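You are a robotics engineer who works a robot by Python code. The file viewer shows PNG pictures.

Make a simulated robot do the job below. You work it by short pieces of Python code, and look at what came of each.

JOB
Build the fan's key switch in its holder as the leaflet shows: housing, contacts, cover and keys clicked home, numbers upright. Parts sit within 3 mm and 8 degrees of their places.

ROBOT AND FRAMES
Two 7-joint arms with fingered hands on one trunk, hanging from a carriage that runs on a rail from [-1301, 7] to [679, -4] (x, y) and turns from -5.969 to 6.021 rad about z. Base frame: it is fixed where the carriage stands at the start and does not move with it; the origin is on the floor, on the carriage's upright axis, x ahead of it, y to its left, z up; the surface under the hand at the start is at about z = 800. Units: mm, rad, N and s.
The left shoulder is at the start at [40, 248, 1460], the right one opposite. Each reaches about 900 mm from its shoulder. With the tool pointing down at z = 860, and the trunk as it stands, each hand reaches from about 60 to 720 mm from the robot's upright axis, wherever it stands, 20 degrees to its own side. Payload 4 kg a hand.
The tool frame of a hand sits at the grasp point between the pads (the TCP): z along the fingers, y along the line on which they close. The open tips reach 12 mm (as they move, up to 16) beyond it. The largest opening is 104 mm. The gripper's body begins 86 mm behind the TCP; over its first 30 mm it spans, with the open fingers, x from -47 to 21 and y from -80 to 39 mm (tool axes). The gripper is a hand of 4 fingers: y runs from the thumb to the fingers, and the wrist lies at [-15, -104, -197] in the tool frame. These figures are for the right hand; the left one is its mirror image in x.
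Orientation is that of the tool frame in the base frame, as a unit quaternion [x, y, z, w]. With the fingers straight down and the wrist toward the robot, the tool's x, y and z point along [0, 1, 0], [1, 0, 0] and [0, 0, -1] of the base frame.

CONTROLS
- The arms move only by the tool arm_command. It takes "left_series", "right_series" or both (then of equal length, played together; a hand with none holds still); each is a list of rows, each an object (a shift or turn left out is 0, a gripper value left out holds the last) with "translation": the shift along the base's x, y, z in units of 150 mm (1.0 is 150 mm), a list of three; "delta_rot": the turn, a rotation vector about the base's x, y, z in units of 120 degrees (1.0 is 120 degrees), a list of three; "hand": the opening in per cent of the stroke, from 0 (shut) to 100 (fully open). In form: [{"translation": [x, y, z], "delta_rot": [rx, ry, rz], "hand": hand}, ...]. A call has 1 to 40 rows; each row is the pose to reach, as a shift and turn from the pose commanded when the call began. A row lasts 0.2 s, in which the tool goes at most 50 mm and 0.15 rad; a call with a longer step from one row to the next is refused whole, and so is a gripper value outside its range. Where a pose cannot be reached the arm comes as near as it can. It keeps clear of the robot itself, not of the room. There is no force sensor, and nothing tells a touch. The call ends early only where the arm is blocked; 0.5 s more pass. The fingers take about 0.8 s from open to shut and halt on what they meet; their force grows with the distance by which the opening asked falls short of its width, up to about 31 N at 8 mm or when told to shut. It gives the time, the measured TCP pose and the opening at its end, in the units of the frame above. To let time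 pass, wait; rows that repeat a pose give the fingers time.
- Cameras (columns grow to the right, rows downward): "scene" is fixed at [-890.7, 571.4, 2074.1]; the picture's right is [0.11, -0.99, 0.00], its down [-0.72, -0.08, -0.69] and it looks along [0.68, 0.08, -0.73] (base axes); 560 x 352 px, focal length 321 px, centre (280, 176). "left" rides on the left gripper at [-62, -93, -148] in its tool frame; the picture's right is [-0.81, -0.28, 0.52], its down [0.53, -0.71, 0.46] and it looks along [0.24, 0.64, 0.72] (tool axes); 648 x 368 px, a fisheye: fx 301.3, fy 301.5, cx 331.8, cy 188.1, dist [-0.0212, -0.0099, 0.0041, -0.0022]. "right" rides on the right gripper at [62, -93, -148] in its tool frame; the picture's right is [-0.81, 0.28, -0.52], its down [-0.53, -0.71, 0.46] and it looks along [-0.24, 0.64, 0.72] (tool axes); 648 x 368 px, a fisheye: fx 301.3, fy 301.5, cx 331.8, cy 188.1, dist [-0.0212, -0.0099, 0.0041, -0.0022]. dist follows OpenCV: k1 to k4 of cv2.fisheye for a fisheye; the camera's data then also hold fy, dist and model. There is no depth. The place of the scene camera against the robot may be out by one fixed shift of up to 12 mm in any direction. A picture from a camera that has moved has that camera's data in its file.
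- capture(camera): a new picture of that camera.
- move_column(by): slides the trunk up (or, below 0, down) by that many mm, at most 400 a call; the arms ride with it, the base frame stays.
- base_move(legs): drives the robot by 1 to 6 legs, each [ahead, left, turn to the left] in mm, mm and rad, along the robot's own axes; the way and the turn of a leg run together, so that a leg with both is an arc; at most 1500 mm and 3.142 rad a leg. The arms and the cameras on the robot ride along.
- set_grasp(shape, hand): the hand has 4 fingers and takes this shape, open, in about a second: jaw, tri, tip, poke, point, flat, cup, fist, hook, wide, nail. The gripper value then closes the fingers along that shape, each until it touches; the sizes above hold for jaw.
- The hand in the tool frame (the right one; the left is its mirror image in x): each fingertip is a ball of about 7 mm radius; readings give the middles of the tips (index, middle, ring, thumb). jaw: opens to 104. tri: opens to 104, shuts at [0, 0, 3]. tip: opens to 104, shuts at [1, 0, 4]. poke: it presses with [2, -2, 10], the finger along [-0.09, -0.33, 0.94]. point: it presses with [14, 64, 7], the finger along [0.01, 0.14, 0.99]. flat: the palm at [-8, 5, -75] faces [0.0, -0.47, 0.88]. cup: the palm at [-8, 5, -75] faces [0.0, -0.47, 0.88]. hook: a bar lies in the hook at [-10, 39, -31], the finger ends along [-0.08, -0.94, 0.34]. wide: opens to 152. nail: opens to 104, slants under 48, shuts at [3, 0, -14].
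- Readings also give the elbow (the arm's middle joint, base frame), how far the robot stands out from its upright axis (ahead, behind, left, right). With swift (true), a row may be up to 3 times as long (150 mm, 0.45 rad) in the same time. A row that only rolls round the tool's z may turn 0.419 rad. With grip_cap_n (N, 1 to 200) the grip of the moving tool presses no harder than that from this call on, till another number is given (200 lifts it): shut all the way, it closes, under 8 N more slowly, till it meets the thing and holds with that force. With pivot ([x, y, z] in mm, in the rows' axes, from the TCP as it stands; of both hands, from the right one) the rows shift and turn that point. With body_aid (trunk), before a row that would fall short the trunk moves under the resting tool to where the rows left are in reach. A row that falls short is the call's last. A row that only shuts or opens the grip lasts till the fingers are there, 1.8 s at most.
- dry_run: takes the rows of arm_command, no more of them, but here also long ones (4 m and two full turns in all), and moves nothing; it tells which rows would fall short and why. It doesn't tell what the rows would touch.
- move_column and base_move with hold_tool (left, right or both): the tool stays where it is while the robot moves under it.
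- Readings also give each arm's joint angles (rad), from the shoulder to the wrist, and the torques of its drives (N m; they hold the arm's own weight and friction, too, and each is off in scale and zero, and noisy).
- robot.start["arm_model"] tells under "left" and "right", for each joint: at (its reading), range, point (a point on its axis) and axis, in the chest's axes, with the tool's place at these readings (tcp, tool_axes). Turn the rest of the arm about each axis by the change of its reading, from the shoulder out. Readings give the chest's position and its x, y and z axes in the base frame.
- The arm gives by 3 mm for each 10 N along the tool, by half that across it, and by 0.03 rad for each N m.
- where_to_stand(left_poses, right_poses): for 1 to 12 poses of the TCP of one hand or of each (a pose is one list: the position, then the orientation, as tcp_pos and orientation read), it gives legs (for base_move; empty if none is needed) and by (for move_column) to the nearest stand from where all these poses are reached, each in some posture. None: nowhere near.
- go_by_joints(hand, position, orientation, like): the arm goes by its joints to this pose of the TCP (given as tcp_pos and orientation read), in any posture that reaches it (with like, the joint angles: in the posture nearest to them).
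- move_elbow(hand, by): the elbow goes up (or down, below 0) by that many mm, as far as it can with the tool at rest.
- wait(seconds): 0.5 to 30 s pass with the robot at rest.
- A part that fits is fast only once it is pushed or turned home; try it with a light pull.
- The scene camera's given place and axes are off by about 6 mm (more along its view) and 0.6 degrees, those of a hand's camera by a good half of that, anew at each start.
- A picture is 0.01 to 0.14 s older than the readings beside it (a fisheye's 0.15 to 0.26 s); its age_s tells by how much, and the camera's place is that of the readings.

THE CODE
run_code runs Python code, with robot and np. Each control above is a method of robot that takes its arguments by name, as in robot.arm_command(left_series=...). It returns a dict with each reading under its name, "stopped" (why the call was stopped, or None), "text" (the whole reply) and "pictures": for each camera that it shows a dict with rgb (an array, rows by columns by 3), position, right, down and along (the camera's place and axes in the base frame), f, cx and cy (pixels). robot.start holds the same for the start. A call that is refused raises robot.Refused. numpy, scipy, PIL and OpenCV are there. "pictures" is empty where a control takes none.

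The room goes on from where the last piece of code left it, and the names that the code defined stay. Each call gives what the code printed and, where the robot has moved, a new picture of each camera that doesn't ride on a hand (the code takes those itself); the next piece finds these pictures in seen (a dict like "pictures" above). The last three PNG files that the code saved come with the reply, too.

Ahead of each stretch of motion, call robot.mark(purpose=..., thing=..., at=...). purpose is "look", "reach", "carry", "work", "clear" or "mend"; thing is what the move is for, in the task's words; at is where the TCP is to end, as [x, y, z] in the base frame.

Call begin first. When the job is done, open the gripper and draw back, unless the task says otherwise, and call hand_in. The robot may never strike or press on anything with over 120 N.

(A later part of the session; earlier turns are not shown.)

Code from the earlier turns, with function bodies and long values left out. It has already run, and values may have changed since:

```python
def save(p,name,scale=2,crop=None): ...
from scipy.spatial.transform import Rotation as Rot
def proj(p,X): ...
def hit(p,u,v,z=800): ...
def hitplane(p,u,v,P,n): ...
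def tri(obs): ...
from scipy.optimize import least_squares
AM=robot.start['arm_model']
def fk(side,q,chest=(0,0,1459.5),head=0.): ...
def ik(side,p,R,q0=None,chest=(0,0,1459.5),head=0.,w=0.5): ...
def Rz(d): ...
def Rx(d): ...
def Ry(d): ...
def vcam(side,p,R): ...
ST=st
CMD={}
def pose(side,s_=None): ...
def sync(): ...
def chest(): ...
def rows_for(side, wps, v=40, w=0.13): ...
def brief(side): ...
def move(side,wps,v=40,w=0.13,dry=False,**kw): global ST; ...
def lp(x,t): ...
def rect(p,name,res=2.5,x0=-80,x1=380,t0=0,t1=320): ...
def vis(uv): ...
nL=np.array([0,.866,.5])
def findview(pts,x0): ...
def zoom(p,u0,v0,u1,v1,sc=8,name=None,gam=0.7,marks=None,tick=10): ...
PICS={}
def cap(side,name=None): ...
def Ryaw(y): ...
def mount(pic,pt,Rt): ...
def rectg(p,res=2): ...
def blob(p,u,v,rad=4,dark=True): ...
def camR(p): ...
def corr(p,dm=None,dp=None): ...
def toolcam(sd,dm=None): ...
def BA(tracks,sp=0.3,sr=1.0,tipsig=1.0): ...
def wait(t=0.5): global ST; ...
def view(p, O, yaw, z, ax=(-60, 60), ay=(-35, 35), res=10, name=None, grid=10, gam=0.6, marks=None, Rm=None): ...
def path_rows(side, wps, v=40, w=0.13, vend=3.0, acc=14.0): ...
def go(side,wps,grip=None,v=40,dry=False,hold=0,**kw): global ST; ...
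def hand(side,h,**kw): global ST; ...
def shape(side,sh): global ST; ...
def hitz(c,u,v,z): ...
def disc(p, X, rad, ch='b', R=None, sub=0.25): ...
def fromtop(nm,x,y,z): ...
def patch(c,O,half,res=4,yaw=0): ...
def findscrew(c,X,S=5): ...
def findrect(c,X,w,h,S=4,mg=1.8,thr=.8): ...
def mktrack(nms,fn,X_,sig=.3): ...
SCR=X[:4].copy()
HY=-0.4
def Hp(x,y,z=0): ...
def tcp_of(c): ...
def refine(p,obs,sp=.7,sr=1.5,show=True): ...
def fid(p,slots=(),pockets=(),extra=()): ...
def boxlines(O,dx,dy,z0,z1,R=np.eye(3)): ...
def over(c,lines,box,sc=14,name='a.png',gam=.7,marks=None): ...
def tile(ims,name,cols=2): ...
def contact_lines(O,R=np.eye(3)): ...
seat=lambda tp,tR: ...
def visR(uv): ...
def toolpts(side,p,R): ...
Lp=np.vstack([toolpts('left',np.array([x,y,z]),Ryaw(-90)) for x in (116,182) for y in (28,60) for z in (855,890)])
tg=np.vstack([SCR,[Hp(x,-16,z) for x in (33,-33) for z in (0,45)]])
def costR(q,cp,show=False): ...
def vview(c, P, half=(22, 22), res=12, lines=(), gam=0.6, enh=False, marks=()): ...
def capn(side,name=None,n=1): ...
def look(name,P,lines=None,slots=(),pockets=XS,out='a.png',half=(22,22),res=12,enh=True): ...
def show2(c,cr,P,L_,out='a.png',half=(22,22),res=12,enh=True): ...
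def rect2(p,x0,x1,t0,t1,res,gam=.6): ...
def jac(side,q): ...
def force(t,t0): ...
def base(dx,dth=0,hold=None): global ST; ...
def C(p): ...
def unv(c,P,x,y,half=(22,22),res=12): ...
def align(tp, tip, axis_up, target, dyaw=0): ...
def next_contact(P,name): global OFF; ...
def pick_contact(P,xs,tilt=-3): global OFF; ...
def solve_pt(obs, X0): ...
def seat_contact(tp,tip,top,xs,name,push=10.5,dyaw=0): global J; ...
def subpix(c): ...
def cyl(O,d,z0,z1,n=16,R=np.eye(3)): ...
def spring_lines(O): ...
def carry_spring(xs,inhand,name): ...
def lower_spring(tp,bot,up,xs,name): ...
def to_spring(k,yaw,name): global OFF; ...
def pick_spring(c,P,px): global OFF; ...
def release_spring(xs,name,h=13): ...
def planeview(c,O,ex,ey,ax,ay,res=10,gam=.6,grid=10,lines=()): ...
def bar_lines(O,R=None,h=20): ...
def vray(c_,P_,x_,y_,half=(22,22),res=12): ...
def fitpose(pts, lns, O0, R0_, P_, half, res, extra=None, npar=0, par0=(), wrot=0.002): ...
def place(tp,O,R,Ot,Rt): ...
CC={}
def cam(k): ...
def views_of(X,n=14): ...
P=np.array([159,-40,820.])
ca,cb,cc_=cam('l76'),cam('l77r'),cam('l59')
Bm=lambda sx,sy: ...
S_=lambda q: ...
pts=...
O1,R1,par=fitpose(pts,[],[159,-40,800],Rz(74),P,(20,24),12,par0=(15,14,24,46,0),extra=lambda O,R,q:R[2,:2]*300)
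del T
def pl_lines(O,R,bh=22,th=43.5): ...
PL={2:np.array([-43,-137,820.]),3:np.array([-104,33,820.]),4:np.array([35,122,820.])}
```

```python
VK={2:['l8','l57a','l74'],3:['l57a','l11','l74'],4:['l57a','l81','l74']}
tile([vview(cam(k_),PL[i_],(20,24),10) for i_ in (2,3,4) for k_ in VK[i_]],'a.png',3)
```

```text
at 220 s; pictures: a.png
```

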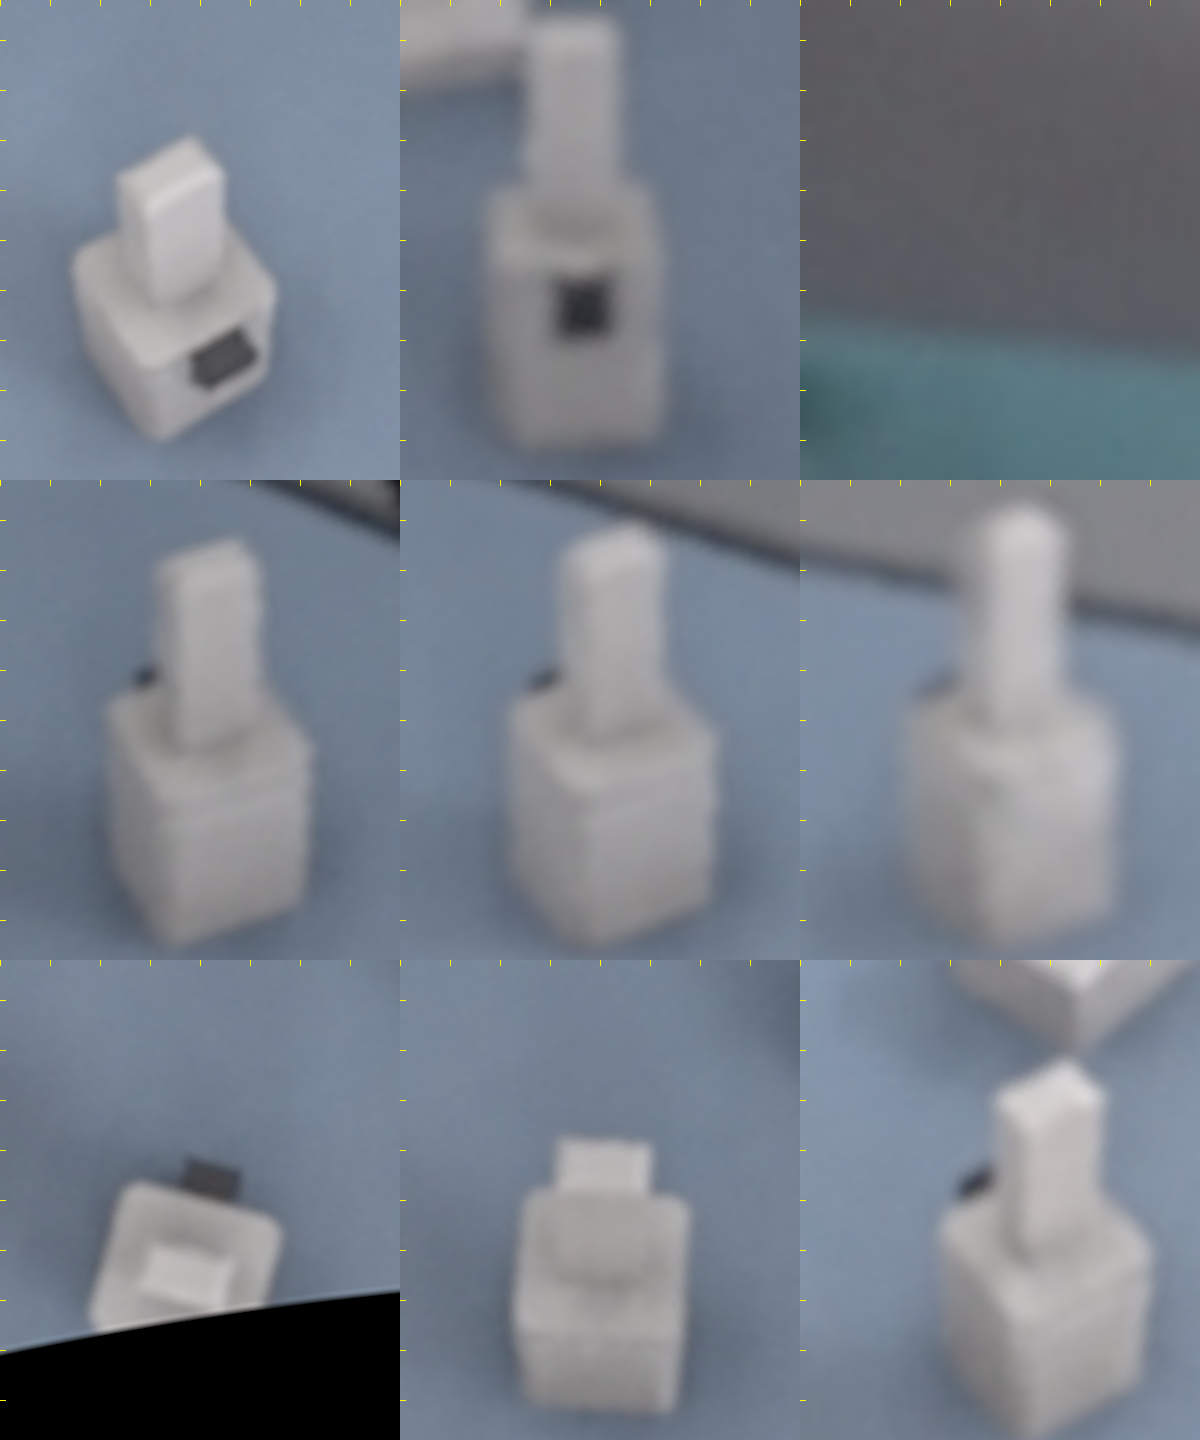

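```python
tc=lambda sx,sy:(sx*7.7,sy*7.2,22); bc=lambda sx,sy:(sx*7.5,sy*7,0); st=(0,0,43.5)
up=lambda O,R,q:np.r_[R[2,:2]*300,(O[2]-800.3)*1.0]
PP={1:(O1,R1)}
a_,b_=cam('l8'),cam('l57a')
PP[2]=fitpose([(a_,75,260,tc(1,-1)),(a_,145,365,tc(1,1)),(a_,278,295,tc(-1,1)),(a_,172,175,st),(b_,172,35,st),(b_,185,445,(0,7,0))],[],PL[2]-[0,0,20],Rz(-13),PL[2],(20,24),10,extra=up)[:2]
a_,b_=cam('l57a'),cam('l11')
PP[3]=fitpose([(a_,108,232,tc(-1,1)),(a_,170,320,tc(-1,-1)),(a_,312,270,tc(1,-1)),(a_,172,465,bc(-1,-1)),(a_,208,85,st),(b_,110,232,tc(-1,1)),(b_,188,312,tc(-1,-1)),(b_,318,262,tc(1,-1)),(b_,212,68,st)],[],PL[3]-[0,0,20],Rz(148),PL[3],(20,24),10,extra=up)[:2]
a_,b_=cam('l81'),cam('l74')
PP[4]=fitpose([(a_,115,375,tc(-1,-1)),(a_,288,382,tc(1,-1)),(a_,125,232,tc(-1,1)),(a_,292,240,tc(1,1)),(a_,205,208,st),(b_,140,268,tc(-1,1)),(b_,230,358,tc(-1,-1)),(b_,352,295,tc(1,-1)),(b_,250,135,st),(b_,235,478,bc(-1,-1))],[],PL[4]-[0,0,20],Rz(130),PL[4],(20,24),10,extra=up)[:2]
VK[2][2]='l77'
tile([vview(cam(k_),PL[i_],(20,24),10,lines=pl_lines(*PP[i_])) for i_ in (2,3,4) for k_ in VK[i_]],'a.png',3)
```

```text
O [ -38.41 -135.01  800.72] rot [ -0.01   0.02 -10.5 ] par [] res [-0.3 -0.5  0.3 -0.3  0.7 -0.1 -1.1  0.1  0.4 -1.  -0.4  0.5  1.2 -0.1 -0.5  1.6  0.2 -1.  -0.1 -0.   0.4]
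O [-101.56   35.75  800.25] rot [  0.    -0.   150.46] par [] res [-0.2 -0.2  0.3  0.1  0.2 -0.1 -0.   0.1 -0.   0.1  0.3 -0.2 -0.2  0.1  0.1  0.  -0.2  0.1  0.3 -0.3 -0.1 -0.2 -0.1  0.2  0.   0.1 -0.1  0.   0.
 -0.1]
O [ 40.49 127.76 800.07] rot [  0.02  -0.01 131.87] par [] res [-0.6  0.1  0.1  0.1 -0.8  0.1 -0.   0.4 -0.2  0.6 -0.5 -0.1  0.  -0.1  0.  -0.4  0.4  0.2  0.4 -0.  -0.3 -0.5  0.6  0.4 -0.3  0.5  0.2  0.7 -0.7
 -0.4  0.1 -0.  -0.2]
at 220 s; pictures: a.png
```

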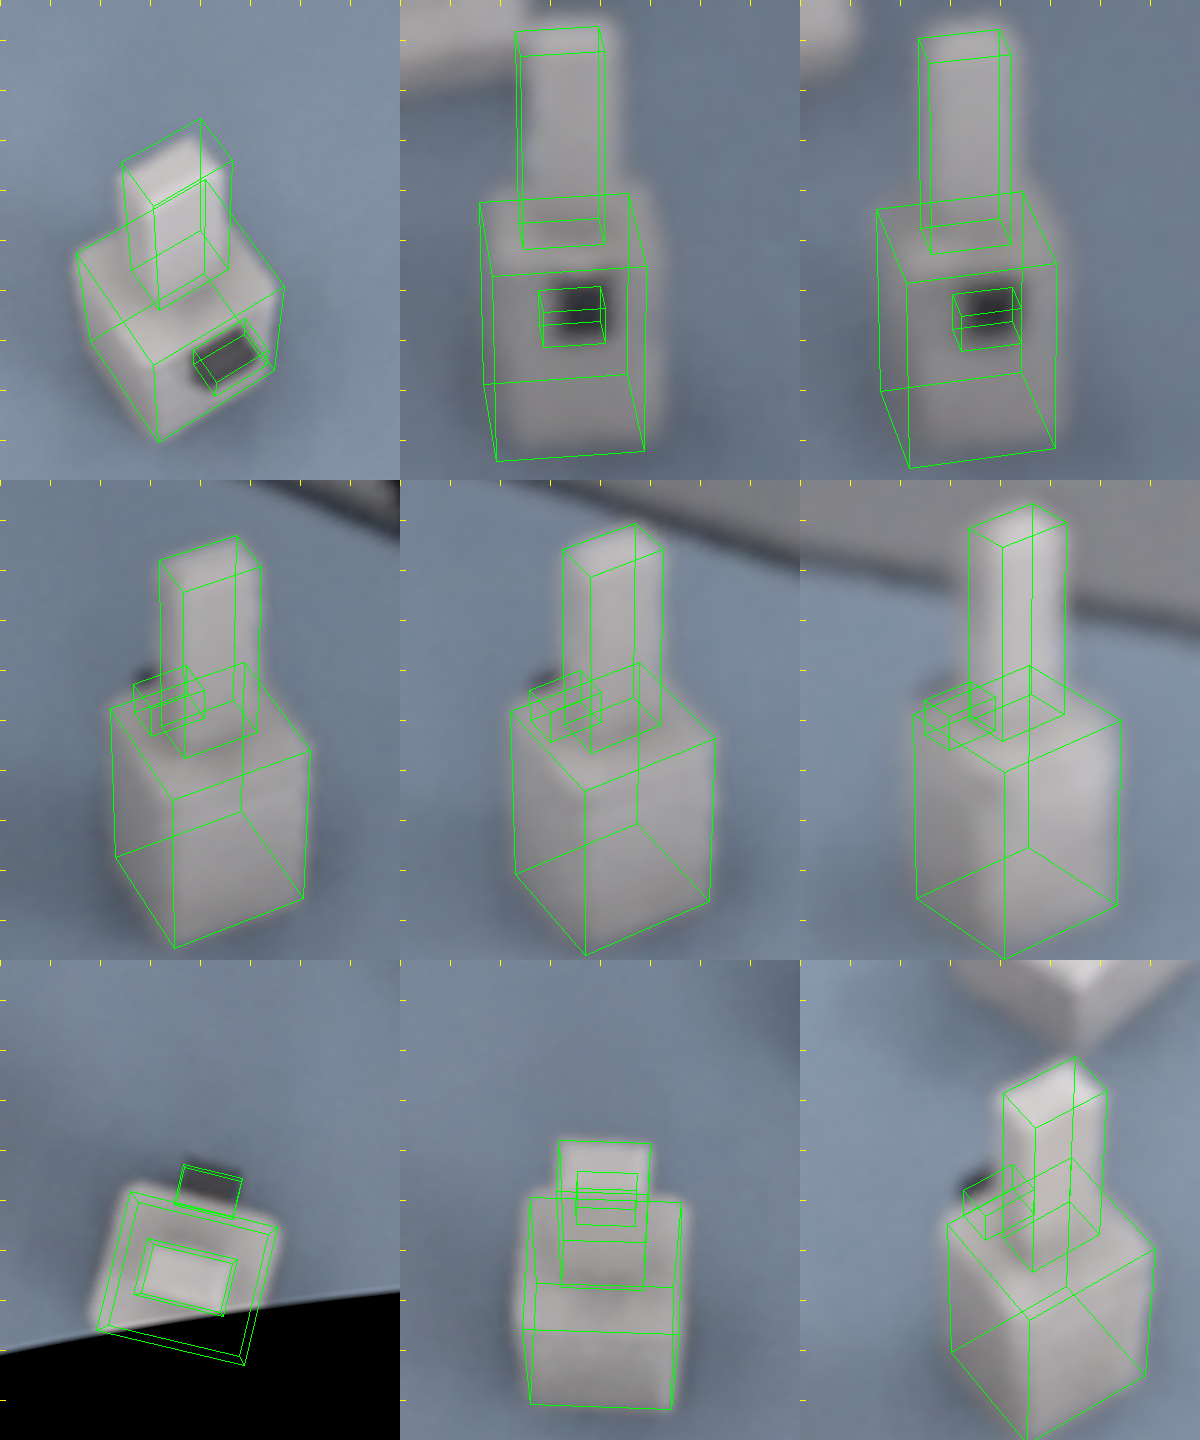

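```python
np.set_printoptions(precision=2,suppress=True,linewidth=200)
print(ST['robot x, y, heading'],ST['chest position'],ST['left_joint angles'],ST['right_joint angles'],ST['left_elbow'] if 'left_elbow' in ST else [k for k in ST if 'elb' in k])
print(np.array(AM['left']['range']).T, np.array(AM['right']['range']).T)
def yawrange(side,p,bx,hd,y0,cz=1459.,q0=None):
    ch=dict(chest=(bx,1.,cz),head=hd); q,e,_=ik(side,np.array(p,float),Ryaw(y0),q0,**ch)
    if e>1: return None
    out=[]
    for s_ in(-1,1):
        qq=q; y=y0
        while abs(y-y0)<230:
            q2,e,_=ik(side,np.array(p,float),Ryaw(y+s_*10),qq,**ch)
            if e>1.5: break
            qq=q2; y+=s_*10
        out.append(y)
    return out
pts_={'H+':(182,46,875),'H-':(116,46,875),'P1':(156,-41,843),'P2':(-39,-135,843),'P3':(-102,36,843),'P4':(40,128,843)}
for side in('left','right'):
    for bx,hd in[(-236,-.505),(-400,-.505),(-400,0),(-550,0)]:
        print(side,bx,hd,{k_:yawrange(side,v_,bx,hd,-60 if side=='left' else 0) for k_,v_ in pts_.items()})
```

```text
[-236.5, 1.0, -0.505] [-237.1, -0.2, 1458.9] [-0.129, 1.056, -0.763, 1.773, 1.698, -0.372, -1.239] [-0.166, 0.148, -1.131, 1.602, -1.112, -1.094, 0.997] [47.9, 435.8, 1281.8]
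[[-1.15 -0.4  -2.57  0.03 -2.86 -2.01 -3.  ]
 [ 2.97  2.57  2.57  2.51  2.86  2.01  3.  ]] [[-1.15 -0.4  -2.57  0.03 -2.86 -2.01 -3.  ]
 [ 2.97  2.57  2.57  2.51  2.86  2.01  3.  ]]
left -236 -0.505 {'H+': [-290, 130], 'H-': [-290, 120], 'P1': [-280, 140], 'P2': [-290, 100], 'P3': [-290, 120], 'P4': [-290, 160]}
left -400 -0.505 {'H+': [-200, 150], 'H-': [-230, 170], 'P1': [-140, 100], 'P2': [-260, 110], 'P3': [-290, 140], 'P4': [-280, 170]}
left -400 0 {'H+': [-80, 60], 'H-': [-120, 90], 'P1': [-70, 30], 'P2': [-140, 40], 'P3': [-270, 140], 'P4': [-210, 160]}
left -550 0 {'H+': None, 'H-': None, 'P1': None, 'P2': [-70, 0], 'P3': [-150, 110], 'P4': [-70, 60]}
right -236 -0.505 {'H+': [-20, 80], 'H-': [-40, 120], 'P1': [-60, 100], 'P2': [-170, 230], 'P3': [-130, 230], 'P4': [-20, 110]}
right -400 -0.505 {'H+': None, 'H-': None, 'P1': None, 'P2': [-110, 130], 'P3': [-60, 130], 'P4': None}
right -400 0 {'H+': [-30, 70], 'H-': [-50, 100], 'P1': [-60, 80], 'P2': [-160, 230], 'P3': [-120, 230], 'P4': [-30, 110]}
right -550 0 {'H+': None, 'H-': None, 'P1': None, 'P2': [-100, 110], 'P3': [-70, 130], 'P4': None}
at 220 s; pictures: none, as the robot has not moved
```

```python
print(tg, Lp.shape if hasattr(Lp,'shape') else len(Lp), nL)
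KP={1:np.array([63,-52,806.]),3:np.array([16,-136,806.]),2:np.array([-17,20,806.]),0:np.array([-22,118,806.]),'cov':np.array([-22,-45,808.])}
for i_,X_ in KP.items():
    vs=views_of(X_,7); print(i_,[(a[0],a[1],[int(t) for t in a[4]]) for a in vs])
```

```text
[[221.21  83.39 822.88]
 [220.86   3.89 823.11]
 [ 77.71  84.53 822.39]
 [ 77.26   4.32 822.19]
 [182.19  28.17 842.2 ]
 [182.19  28.17 887.2 ]
 [116.19  28.63 842.2 ]
 [116.19  28.63 887.2 ]] (48, 4) [0.   0.87 0.5 ]
1 [(225, 'r6', [-62, 22, 977]), (260, 'l57a', [40, 129, 992]), (269, 'l23', [118, 126, 1001]), (273, 'l11', [85, 137, 1002]), (279, 'l56', [52, 130, 1017]), (289, 'l19', [119, 121, 1030]), (290, 'l59', [174, 136, 997])]
3 [(163, 'l8', [5, -86, 961]), (171, 'l6', [68, -96, 964]), (199, 'l7', [4, -86, 998]), (225, 'l4', [70, -89, 1020]), (246, 'r6', [-62, 22, 977]), (324, 'l57a', [40, 129, 992]), (342, 'l23', [118, 126, 1001])]
2 [(177, 'r6', [-62, 22, 977]), (222, 'l57a', [40, 129, 992]), (248, 'l56', [52, 130, 1017]), (250, 'l11', [85, 137, 1002]), (259, 'l23', [118, 126, 1001]), (260, 'l78', [74, 165, 1002]), (266, 'l81', [93, 177, 990])]
0 [(196, 'l57a', [40, 129, 992]), (223, 'l78', [74, 165, 1002]), (224, 'l11', [85, 137, 1002]), (224, 'l56', [52, 130, 1017]), (225, 'l81', [93, 177, 990]), (245, 'l77', [89, 156, 1021]), (283, 'l74', [179, 137, 1004])]
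cov [(187, 'r6', [-62, 22, 977]), (260, 'l57a', [40, 129, 992]), (283, 'l56', [52, 130, 1017]), (287, 'l11', [85, 137, 1002]), (293, 'l23', [118, 126, 1001]), (301, 'l78', [74, 165, 1002]), (309, 'l81', [93, 177, 990])]
at 220 s; pictures: none, as the robot has not moved
```

```python
VKK={1:['l82r','l57a','l76'],3:['l82r','l8','l6'],2:['l82r','l57a','l77'],0:['l57a','l81','l74']}
tile([vview(cam(k_),KP[i_],(22,20),9) for i_ in (1,3,2,0) for k_ in VKK[i_]],'a.png',3)
tile([vview(cam(k_),KP['cov'],(62,50),6,enh=True) for k_ in ['l82r','l57a','l77','l11']],'b.png',2)
```

```text
at 220 s; pictures: a.png, b.png
```

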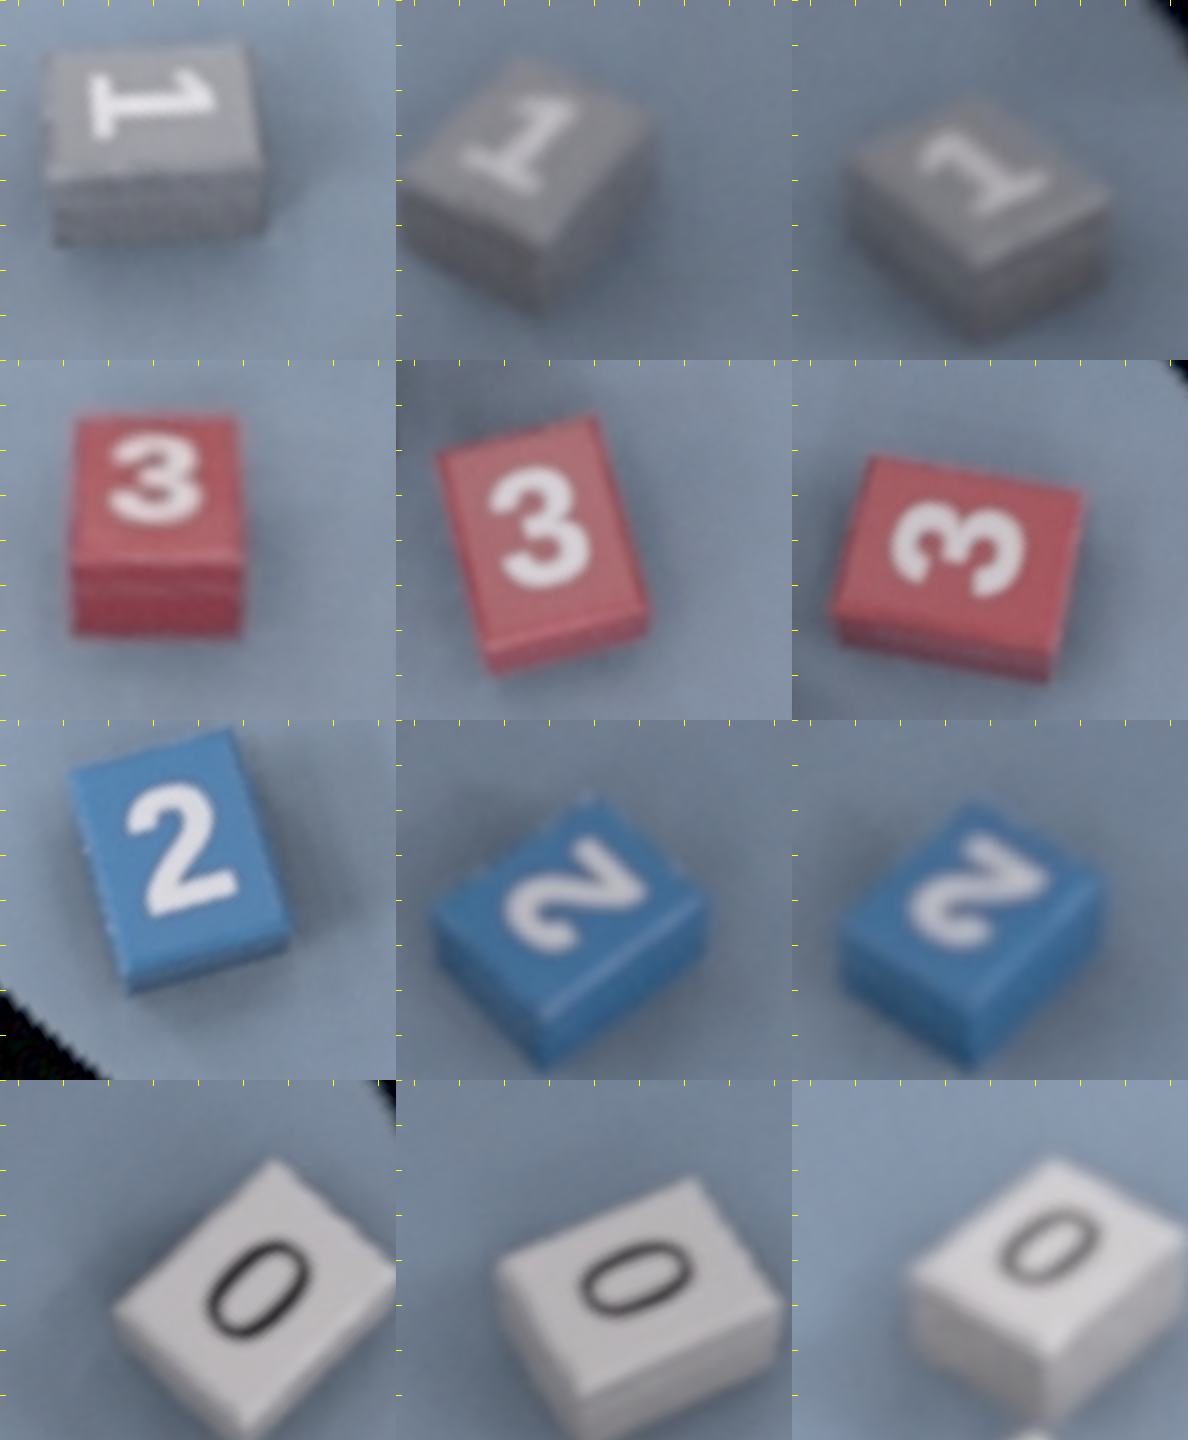

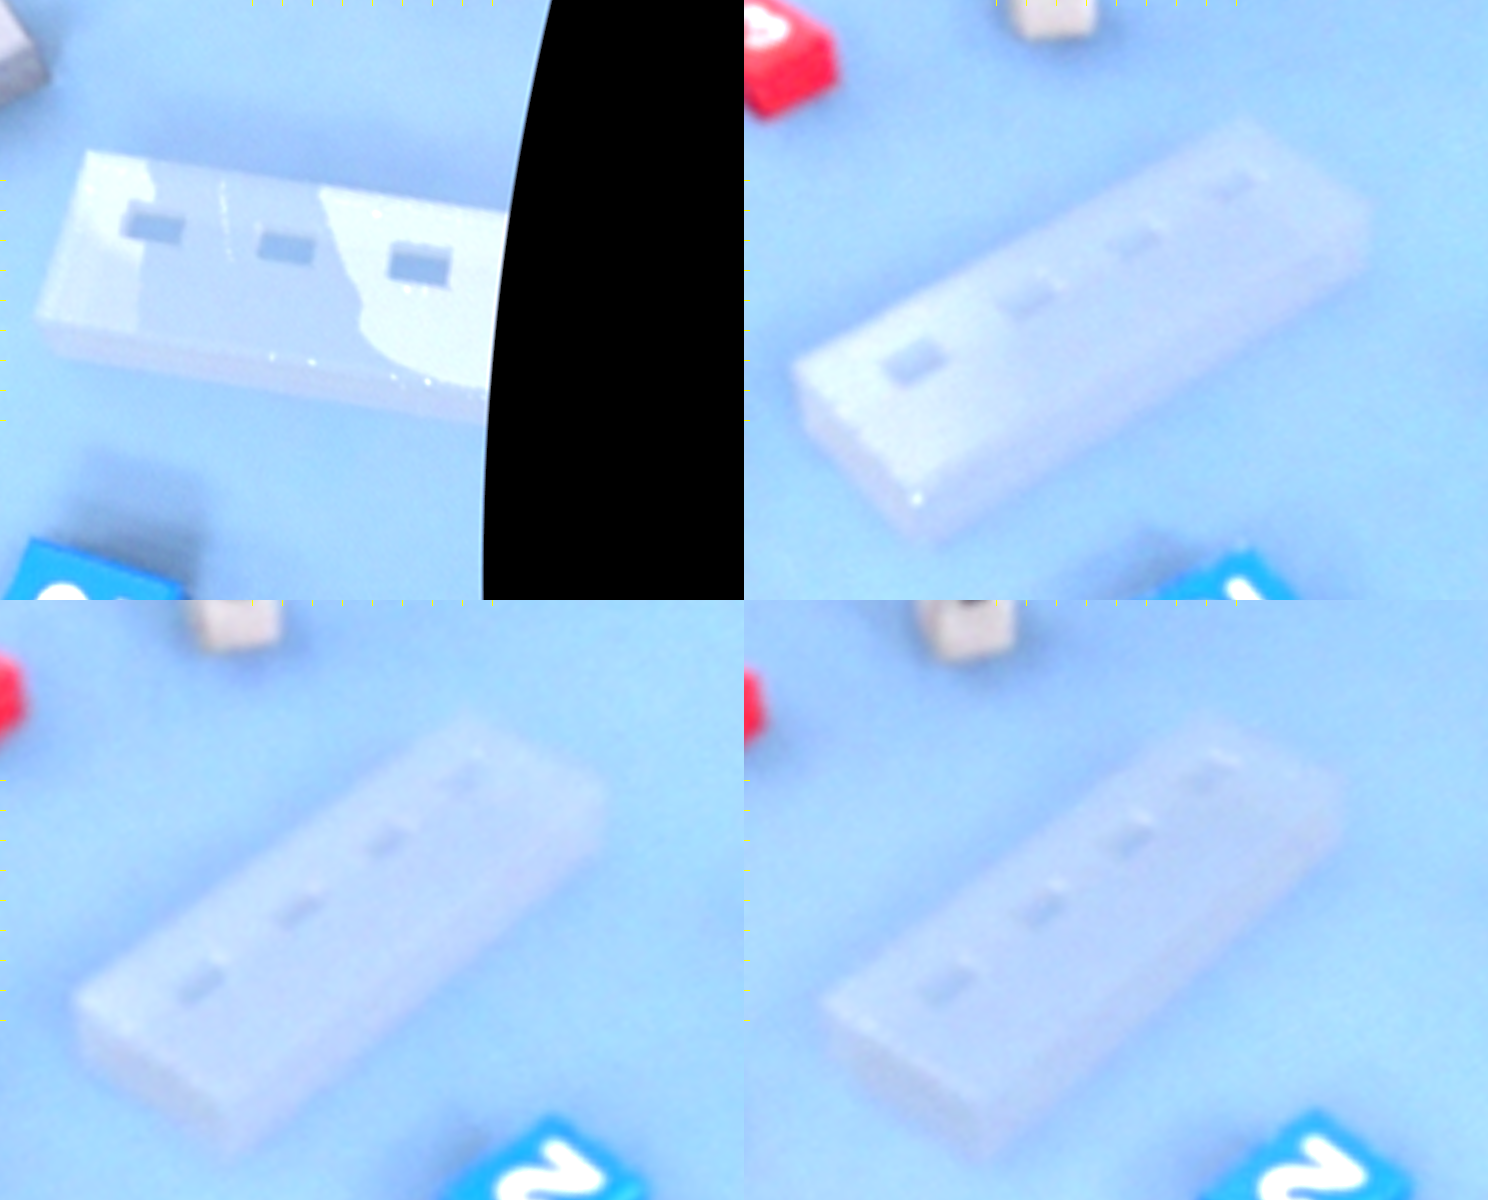

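```python
kc={'TL':lambda q:(q[0]/2,-q[1]/2,0),'TR':lambda q:(-q[0]/2,-q[1]/2,0),'BR':lambda q:(-q[0]/2,q[1]/2,0),'BL':lambda q:(q[0]/2,q[1]/2,0)}
kb=lambda n_:(lambda q:np.array(kc[n_](q))-[0,0,q[2]])
KO={1:{'l82r':[(243,42),(263,160),(47,172),(45,52)],'l57a':[(129,58),(264,120),(146,238),(4,178)],'l76':[(51,165),(186,95),(321,190),(186,268)]},
3:{'l82r':[(77,55),(238,55),(245,198),(68,200)],'l8':[(41,95),(201,53),(254,245),(87,288)],'l6':[(40,250),(80,95),(295,132),(263,288)]},
2:{'l82r':[(68,53),(230,8),(291,208),(124,250)],'l57a':[(149,292),(36,195),(199,75),(314,177)],'l77':[(183,272),(46,205),(183,80),(316,160)]},
0:{'l57a':[(275,77),(403,195),(245,352),(112,232)],'l81':[(297,97),(387,222),(186,315),(99,188)],'l74':[(263,75),(408,158),(260,272),(115,192)]}}
KB={1:[('l82r',55,247,'BR'),('l82r',265,232,'TR')],3:[('l82r',240,278,'BR'),('l82r',73,278,'BL')],2:[('l57a',149,350,'TL'),('l77',180,350,'TL')],0:[('l74',258,342,'BR')]}
KK={}
for i_,y0 in[(1,-30),(3,25),(2,100),(0,-50)]:
    pts=[(cam(k_),*xy,kc[n_]) for k_,L_ in KO[i_].items() for xy,n_ in zip(L_,['TL','TR','BR','BL'])]+[(cam(k_),x_,y_,kb(n_)) for k_,x_,y_,n_ in KB[i_]]
    print(i_); KK[i_]=fitpose(pts,[],KP[i_]+[0,0,6],Rz(y0),KP[i_],(22,20),9,par0=(18,22,12),extra=lambda O,R,q:np.r_[R[2,:2]*300,(O[2]-q[2]-800.3)*.5])
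a_,b_=cam('l82r'),cam('l57a')
cv_=lambda sx,sy,b=0:(lambda q:(sx*q[0]/2+q[4],sy*q[1]/2+q[3],-b*q[2]))
COV=fitpose([(a_,87,150,cv_(1,-1)),(a_,36,315,cv_(1,1)),(a_,153,222,(33,0,-.5)),(a_,287,246,(11,0,-.5)),(a_,420,265,(-11,0,-.5)),
(b_,46,368,cv_(1,-1)),(b_,174,497,cv_(1,1)),(b_,501,115,cv_(-1,-1)),(b_,628,203,cv_(-1,1)),(b_,186,548,cv_(1,1,1)),(b_,172,360,(33,0,-.5)),(b_,284,295,(11,0,-.5)),(b_,390,238,(-11,0,-.5)),(b_,491,183,(-33,0,-.5))],
[(a_,505,212,cv_(1,-1),cv_(-1,-1)),(a_,485,388,cv_(1,1),cv_(-1,1)),(a_,485,425,cv_(1,1,1),cv_(-1,1,1))],[-22,-45,815],Rz(19),KP['cov'],(62,50),6,par0=(96,31,14,4,0),extra=lambda O,R,q:np.r_[R[2,:2]*300,(O[2]-q[2]-800.3)*.5])
```

```text
1
O [ 70.   -50.13 812.23] rot [  0.02   0.01 -25.51] par [18.32 23.01 11.75] res [-0.2 -0.3 -0.  -0.3  0.1 -0.3 -0.6 -0.1 -0.5 -0.2  0.3 -0.3  0.8 -0.1  0.2  0.6 -0.2  0.3  0.2  0.5 -0.4  0.2 -0.   0.1 -0.7 -0.   0.8 -0.1  0.   0.1  0.4 -0.1 -0.4 -0.2 -0.4  0.5 -0.1 -0.1 -0.
  0.2  0.4 -0.  -0.1  0.1  0.1]
3
O [  21.   -135.19  812.77] rot [ 0.    0.   26.74] par [18.23 23.07 12.09] res [ 0.2  0.4 -0.2  0.3  0.3 -0.1  0.5  0.3 -0.1  0.1  0.1 -0.   0.1 -1.4  0.5 -0.2 -1.2  0.5 -0.6 -0.9  0.2 -0.4 -0.9  0.1 -0.3  1.  -0.3 -0.2  0.9 -0.3  0.2  0.4 -0.2  0.2  0.8 -0.2  0.2  0.1 -0.
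  0.1  0.2 -0.1 -0.   0.   0.2]
2
O [-12.87  22.28 811.77] rot [  0.    -0.02 103.57] par [18.18 22.92 11.49] res [-0.4  0.2 -0.1 -0.5  0.5 -0.2  0.2  0.5  0.  -0.3  0.1 -0.1  0.3  0.2 -0.2 -0.5 -0.7  0.5 -0.  -0.2  0.1  0.4 -0.4  0.1  1.1  0.8 -1.  -0.3 -0.1  0.2 -0.1 -0.3  0.3  0.1 -0.6  0.3 -0.  -0.   0.
  0.   0.  -0.   0.1 -0.1 -0. ]
0
O [-12.28 120.08 819.14] rot [  0.03   0.04 -88.65] par [ 1.73 17.26 19.06] res [  8.1  -5.8  -3.2  -8.7  20.8  -0.9  -2.9  -5.5   0.8   6.1   8.   -2.6   6.1  -8.1  -1.8  -0.1 -20.1   4.3  -3.   -6.6   3.5   2.7   4.5  -3.3   2.3  -5.8  -2.1  -7.8  21.7   3.3  -3.7  -5.6   3.9
   0.5   8.   -1.8   0.3  -5.3   0.1  -0.3  -0.   -0.1]
O [-17.03 -47.53 815.48] rot [-0.    0.01 20.86] par [95.41 31.81 14.85  4.23  0.07] res [-0.3  0.1 -0.2 -0.1  1.  -0.3 -0.7  0.2 -0.4 -0.  -0.1  0.  -0.1  0.1 -0.1 -0.7 -0.4  0.4  0.3 -1.1  0.9  0.2 -0.2  0.2 -0.1 -0.1  0.2  1.1 -0.1 -0.1 -0.1  0.3 -0.2 -0.1  0.3 -0.3  0.1 -0.2  0.1
  1.  -0.6  0.1  0.2  0.7  0.  -0.   0.   0.2]
at 220 s; pictures: none, as the robot has not moved
```

```python
i_=0
pts=[(cam(k_),*xy,kc[n_]) for k_,L_ in KO[i_].items() for xy,n_ in zip(L_,['TL','TR','BR','BL'])]+[(cam(k_),x_,y_,kb(n_)) for k_,x_,y_,n_ in KB[i_]]
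KK[0]=fitpose(pts,[],KP[i_]+[0,0,6],Rz(-130),KP[i_],(22,20),9,par0=(18,22,12),extra=lambda O,R,q:np.r_[R[2,:2]*300,(O[2]-q[2]-800.3)*.5])
yawof=lambda R:np.degrees(np.arctan2(R[1,0],R[0,0]))
picks=[(PP[i][0][:2],yawof(PP[i][1])-90,843) for i in (1,2,3,4)]+[(KK[i][0][:2],(yawof(KK[i][1])+(180 if i==0 else 0))-90,812) for i in (0,1,2,3)]+[(COV[0][:2],yawof(COV[1])-90,812)]
for a in picks: print(a)
def armpts(side,q):
    p,R,Pj=fk(side,q,**chest()); return np.vstack([toolpts(side,p,R),[np.r_[Pj[3]+(Pj[5]-Pj[3])*t,60] for t in (0,.33,.66)],[np.r_[Pj[1]+(Pj[3]-Pj[1])*t,65] for t in (.33,.66)]])
qh=np.array(ST['left_joint angles']); ENV=[]; QP=[]
for xy,yw,z_ in picks:
    q_=qh
    for t in np.linspace(0,1,9):
        p_=np.r_[np.array([150,46])*(1-t)+xy*t,900 if t<1 else z_]
        q_,e_,_=ik('left',p_,Ryaw(-90*(1-t)+yw*t),q_,**chest())
        if t in(0,.25,.5,.75,1): ENV.append(armpts('left',q_))
    print(round(yw),round(e_,1),q_,fk('left',q_,**chest())[2][3]); QP.append(q_)
for x_ in(116,182):
    for z_ in(870,900): ENV.append(armpts('left',ik('left',np.array([x_,46,z_]),Ryaw(-90),qh,**chest())[0]))
Lp=np.vstack(ENV); print(Lp.shape)
```

```text
O [-12.28 120.08 819.14] rot [  0.03   0.04 -88.66] par [ 1.74 17.26 19.06] res [  8.1  -5.8  -3.2  -8.7  20.8  -0.9  -2.9  -5.5   0.8   6.1   8.   -2.6   6.1  -8.1  -1.8  -0.1 -20.1   4.3  -3.   -6.6   3.5   2.7   4.5  -3.3   2.3  -5.8  -2.1  -7.8  21.7   3.3  -3.7  -5.6   3.9
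   0.5   8.   -1.8   0.3  -5.3   0.1  -0.3  -0.   -0.1]
(array([155.62, -40.78]), np.float64(-14.093257056721669), 843)
(array([ -38.41, -135.01]), np.float64(-100.50429826074854), 843)
(array([-101.56,   35.75]), np.float64(60.45867078237674), 843)
(array([ 40.49, 127.76]), np.float64(41.87145776170095), 843)
(array([-12.28, 120.08]), np.float64(1.3392160005118114), 812)
(array([ 70.  , -50.13]), np.float64(-115.5073024647819), 812)
(array([-12.87,  22.28]), np.float64(13.57295431711583), 812)
(array([  21.  , -135.19]), np.float64(-63.26384410239662), 812)
(array([-17.03, -47.53]), np.float64(-69.13994340295733), 812)
-14 0.0 [-0.44 -0.14 -0.17  1.74 -0.56 -0.75  0.59] [-203.52  205.52 1156.58]
-101 0.0 [-0.14  0.39 -0.91  1.73  0.41 -0.74 -0.47] [ -54.57  296.67 1149.54]
60 0.0 [-0.88 -0.37 -0.41  1.7  -1.27 -1.33  2.2 ] [-329.53  186.82 1247.17]
42 0.0 [-0.83 -0.37 -0.03  1.92 -1.06 -0.92  1.55] [-316.5   191.74 1232.64]
1 0.0 [-0.99 -0.37  0.05  1.85 -0.95 -0.29  0.98] [-345.11  210.34 1266.98]
-116 0.0 [ 0.06  0.62 -0.91  1.57  1.1  -0.73 -1.12] [  31.29  329.02 1182.9 ]
14 0.0 [-0.85 -0.37 -0.2   1.72 -1.33 -0.69  1.49] [-321.01  188.82 1237.51]
-63 0.0 [-0.36  0.12 -0.59  1.62 -0.13 -0.61  0.04] [-148.93  260.08 1146.06]
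-69 0.0 [-0.55  0.3  -0.54  1.78  0.02 -0.52 -0.12] [-167.64  338.12 1177.49]
(539, 4)
at 220 s; pictures: none, as the robot has not moved
```

```python
pts=[(cam(k_),xy[0]+18,xy[1],kc[n_]) for k_,L_ in KO[0].items() for xy,n_ in zip(L_,['TL','TR','BR','BL'])]+[(cam(k_),x_+18,y_,kb(n_)) for k_,x_,y_,n_ in KB[0]]
KK[0]=fitpose(pts,[],KP[0]+[0,0,6],Rz(-130),KP[0],(24,20),9,par0=(18,22,12),extra=lambda O,R,q:np.r_[R[2,:2]*300,(O[2]-q[2]-800.3)*.5])
tg=np.array([SCR[i] for i in range(4)]+[Hp(x_,2,z_) for x_ in(33,-33) for z_ in(0,50)])
def costR2(q,cp,show=False,dmin=25,w=.3):
    p,R,Pj=fk('right',q,**chest()); cm=vcam('right',p,R); A=armpts('right',q)
    dl=(np.linalg.norm(A[:,None,:3]-Lp[None,:,:3],axis=2)-A[:,None,3]-Lp[None,:,3]).min()
    dz=(A[:,2]-A[:,3]).min(); dd=(A[:,:3]-lp(0,0))@nL-A[:,3]; dd=np.maximum(dd,A[:,2]-A[:,3]-1070); dd=np.maximum(dd,-60-A[:,0]-A[:,3]); dleaf=dd.min(); v=visR(proj(cm,tg))
    rg=np.array(AM['right']['range']); jm=np.minimum(q-rg[:,0],rg[:,1]-q)
    if show: print('tcp',p,'cam',cm['position'],'dl %.0f dz %.0f leaf %.0f'%(dl,dz,dleaf),'vis',v.round(),'q',q,'elbow',Pj[3].round())
    return np.r_[(cm['position']-cp)*w,2*min(dl-dmin,0),min(dz-865,0),min(dleaf-45,0),np.minimum(v-12,0),200*np.minimum(jm-.15,0),2*(q-np.array(ST['right_joint angles']))]
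rng=np.random.default_rng(0); q_now=np.array(ST['right_joint angles']); rg=np.array(AM['right']['range'])
import time; t_=time.time(); SOL=[]
for cp in[(-150,20,1000),(280,-120,990),(330,-40,1000),(150,-170,1000)]:
    best=[]
    for it in range(7):
        q0=q_now if it==0 else np.clip(q_now+rng.normal(0,.8,7),rg[:,0]+.2,rg[:,1]-.2)
        o_=least_squares(costR2,q0,args=(np.array(cp,float),),max_nfev=40); best.append((o_.cost,o_.x))
    best.sort(key=lambda a:a[0]); print(cp,time.time()-t_)
    for b in best[:2]: print(round(b[0]),end=' '); costR2(b[1],np.array(cp,float),True); SOL.append(b[1])
```

```text
O [-17.76 125.49 812.  ] rot [   0.01   -0.   -124.06] par [19.3  24.5  10.58] res [-0.1 -0.2  0.  -0.2  0.   0.1  0.1  0.  -0.  -0.4  0.2  0.1 -0.  -0.1  0.   0.1  0.1 -0.1  0.4 -0.1 -0.2 -0.4 -0.3  0.3  0.1  0.3 -0.1 -0.3 -0.6  0.3  0.4  0.  -0.4 -0.   0.6 -0.1  0.3  0.1 -0.3
 -0.   0.   0.6]
(-150, 20, 1000) 3.8644659519195557
1522 tcp [ -88.77 -127.65 1135.96] cam [-260.49  -95.55 1074.78] dl 22 dz 1045 leaf 189 vis [50. 58.  5. 13. 52. 76. 32. 57.] q [ 2.26  2.45  2.31  2.3  -2.48 -0.64  1.19] elbow [-580. -312. 1274.]
2114 tcp [-191.8   109.03  873.12] cam [-347.81   49.29  952.82] dl 19 dz 848 leaf 218 vis [29. 26. 15. 12. 44. 17. 45. 22.] q [-0.17  0.45 -1.65  1.69 -1.18 -0.48  0.7 ] elbow [-425. -310. 1158.]
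(280, -120, 990) 8.026592493057251
458 tcp [ 157.79 -129.95  924.81] cam [ 261.79 -143.33 1077.34] dl 22 dz 897 leaf 38 vis [ 65. 118.  23.  45.  80.  46.  42.   6.] q [ 0.44 -0.27 -0.53  0.99  0.15 -1.73  1.33] elbow [-138. -223. 1190.]
500 tcp [ 307.48  -14.97 1049.5 ] cam [ 294.02 -199.07 1035.85] dl 23 dz 961 leaf 47 vis [57. 15. 57. 13. 65. 29. 59. 28.] q [ 0.58 -0.32 -0.47  0.49  1.68 -1.14  1.42] elbow [-102. -228. 1219.]
(330, -40, 1000) 11.155550479888916
2333 tcp [ 266.31  -13.67 1048.22] cam [ 160.36 -162.24 1079.19] dl 22 dz 1023 leaf 50 vis [118.  73.   6.   3.  92.  97.  36.  25.] q [ 0.47 -0.03 -0.88  1.29 -1.82  0.95  0.91] elbow [-162. -286. 1180.]
18179 tcp [-87.77 179.4  891.07] cam [-179.68   25.94  843.5 ] dl 3 dz 791 leaf 179 vis [ 52.  -2.  73. -11.  29.  31.  33.  35.] q [-0.17 -0.46  0.98  0.08  0.9  -1.3   0.12] elbow [-295. -114. 1158.]
(150, -170, 1000) 14.519192934036255
26 tcp [ 276.68 -102.38  889.8 ] cam [ 147.46 -171.05 1003.15] dl 38 dz 865 leaf 45 vis [ 94. 131.  23.  12.  88.  43.  53.  12.] q [ 0.49 -0.25 -0.5   0.71  0.96 -0.86 -1.57] elbow [-127. -236. 1198.]
330 tcp [ 289.92 -126.18 1003.36] cam [ 145.27 -228.32 1057.27] dl 23 dz 940 leaf 66 vis [21. 42. 17.  9. 44. 14. 42. 36.] q [-0.03 -0.25 -0.46  1.41  0.35 -0.56  2.86] elbow [-261. -164. 1147.]
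at 220 s; pictures: none, as the robot has not moved
```

```python
qR=SOL[6]; o_=least_squares(costR2,qR,args=(np.array([165,-160,1000.]),False,35,.3),max_nfev=80); qR=o_.x; costR2(qR,np.zeros(3),True)
pR,RR_,PjR=fk('right',qR,**chest()); print(pR,RR_,PjR[5])
p0,R0_=CMD['right']; rv=Rot.from_matrix(RR_@R0_.T).as_rotvec(); print(np.degrees(rv))
Lnow=armpts('left',np.array(ST['left_joint angles'])); q_=q_now
for t in np.linspace(0,1,9):
    p_=p0+(pR-p0)*t+[0,0,25*np.sin(np.pi*t)]; R_=Rot.from_rotvec(rv*t).as_matrix()@R0_
    q_,e_,_=ik('right',p_,R_,q_,**chest()); A=armpts('right',q_)
    dl=(np.linalg.norm(A[:,None,:3]-Lnow[None,:,:3],axis=2)-A[:,None,3]-Lnow[None,:,3]).min()
    dd=(A[:,:3]-lp(0,0))@nL-A[:,3]; dd=np.maximum(dd,A[:,2]-A[:,3]-1070); dd=np.maximum(dd,-60-A[:,0]-A[:,3])
    print(round(t,2),p_,round(e_,1),q_,'dl %.0f leaf %.0f z %.0f'%(dl,dd.min(),(A[:,2]-A[:,3]).min()))
go('right',[((p0+pR)/2+[0,0,25],Rot.from_rotvec(rv*.5).as_matrix()@R0_),(pR,RR_)],dry=True)
```

```text
tcp [284.   -90.39 889.75] cam [ 160.59 -162.75 1007.2 ] dl 35 dz 865 leaf 59 vis [ 96. 131.  26.  12.  90.  45.  54.  12.] q [ 0.61 -0.25 -0.71  0.57  1.15 -0.8  -1.58] elbow [-101. -244. 1219.]
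[284.   -90.39 889.75] [[-0.89  0.4   0.21]
 [ 0.43  0.9   0.11]
 [-0.14  0.19 -0.97]] [ 213.89 -211.97 1064.03]
[10.98 13.01 73.24]
0.0 [  49.  -105.5  894.5] 0.0 [-0.17  0.15 -1.13  1.6  -1.11 -1.09  1.  ] dl 89 leaf 96 z 870
0.12 [  78.37 -103.61  903.47] 0.0 [-0.09  0.19 -1.13  1.65 -0.93 -0.98  0.83] dl 73 leaf 102 z 878
0.25 [ 107.75 -101.72  910.99] 0.0 [ 0.02  0.22 -1.15  1.67 -0.7  -0.89  0.67] dl 61 leaf 107 z 886
0.38 [137.12 -99.83 915.82] 0.0 [ 0.16  0.25 -1.19  1.65 -0.44 -0.8   0.51] dl 54 leaf 80 z 891
0.5 [166.5  -97.94 917.13] 0.0 [ 0.33  0.26 -1.26  1.58 -0.16 -0.7   0.37] dl 52 leaf 40 z 892
0.62 [195.87 -96.06 914.63] 0.0 [ 0.53  0.26 -1.37  1.47  0.16 -0.56  0.22] dl 55 leaf 25 z 890
0.75 [225.25 -94.17 908.62] 0.0 [ 0.77  0.2  -1.59  1.29  0.57 -0.38  0.04] dl 63 leaf 48 z 884
0.88 [254.62 -92.28 899.91] 0.0 [ 0.74  0.08 -1.45  1.03  1.31 -0.42 -0.87] dl 76 leaf 43 z 875
1.0 [284.   -90.39 889.75] 0.0 [ 0.74 -0.16 -1.19  0.57  1.63 -0.67 -1.54] dl 93 leaf 59 z 865
13 every row is in reach
right fingertips at the last pose, as now bent (base frame): [[280.0, -83.0, 887.0], [293.0, -90.0, 888.0], [310.0, -97.0, 895.0], [285.0, -90.0, 890.0]]
at 220 s; pictures: scene
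```

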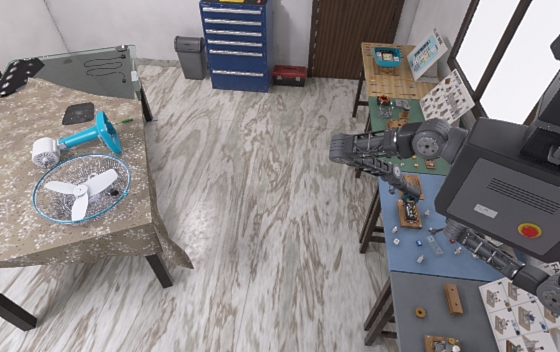

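```python
print(ST['right_elbow'])
robot.mark(purpose='look',thing='housing',at=pR.tolist())
Rm=lambda t:Rot.from_rotvec(rv*t).as_matrix()@R0_
go('right',[(p0+(pR-p0)*.3+[0,0,45],Rm(.3)),(p0+(pR-p0)*.7+[0,0,50],Rm(.7)),(pR,RR_)],hold=2)
print(ST['right_elbow'])
pr=cap('right','r83'); cr=fid(pr); save(pr,'a.png',2)
tile([vview(cr,Hp(0,0,10),(60,35),10,lines=boxlines(Hp(.9,15.9,10),84,3,-10,0,Rz(HY))+boxlines(Hp(0,0,0),104,46,-20,0,Rz(HY))),vview(cr,PP[1][0]+[0,0,20],(30,35),10,lines=pl_lines(*PP[1]))],'b.png',1)
```

```text
[-367.2, -236.2, 1135.4]
right t 222.9 pos [196.2 -93.1 937.5] err [-87.8   -2.71  47.75] roterr [ -4.39  -4.65 -26.87] open 0.2 stopped stopped in row 9 (right hand): the arm was blocked; the commanded pose is now the measured one q [0.428, 0.241, -1.223, 1.534, 0.22, -0.648, 0.014] chestz 1458.5
clock: 222.9
left_tcp_pos: [151.3, 58.8, 877.5]
left_orientation: [0.997, -0.01, -0.012, 0.073]
left_opening: 5.1
left_shape: tip
left_fingertips: [[-0.4, 10.8, 5.1], [9.8, -4.6, -47.2], [24.9, -8.0, -55.0], [0.0, -11.7, 3.5]]
left_joint angles: [-0.124, 1.051, -0.764, 1.768, 1.693, -0.374, -1.236]
left_joint torques: [5.85, 9.46, 4.34, 5.02, 0.25, 0.16, 0.06]
left_elbow: [48.9, 433.4, 1280.9]
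right_tcp_pos: [196.2, -93.1, 937.5]
right_orientation: [0.428, 0.89, 0.025, 0.153]
right_opening: 0.2
right_shape: jaw
right_fingertips: [[6.3, 2.6, 4.0], [-8.1, 2.2, 4.6], [-27.7, 4.7, -0.2], [-1.2, -1.0, 0.9]]
right_joint angles: [0.428, 0.241, -1.223, 1.534, 0.22, -0.648, 0.014]
right_joint torques: [10.54, -4.43, 5.14, 6.89, -0.05, 0.86, 0.13]
right_elbow: [-220.7, -346.8, 1171.5]
right joints allow a turn about the tool's z of: [0.873, -2.618]
trunk travel left (down, up): [-582.0, 181.0]
robot x, y, heading: [-236.4, 1.0, -0.505]
stands out: [466.0, 94.0, 599.0, 371.0]
chest position: [-237.1, 0.3, 1458.5]
chest axes: [[0.8755, -0.4833, 0.0003], [0.4833, 0.8755, -0.0002], [-0.0002, 0.0003, 1.0]]
stopped in row 9 (right hand): the arm was blocked; the commanded pose is now the measured one
[-220.7, -346.8, 1171.5]
refine n 4 d [-0.51 -0.61 -0.17  0.61 -0.26 -0.2 ] res [0.24 0.44 0.14 0.15]
at 223 s; pictures: scene, a.png, b.png
```

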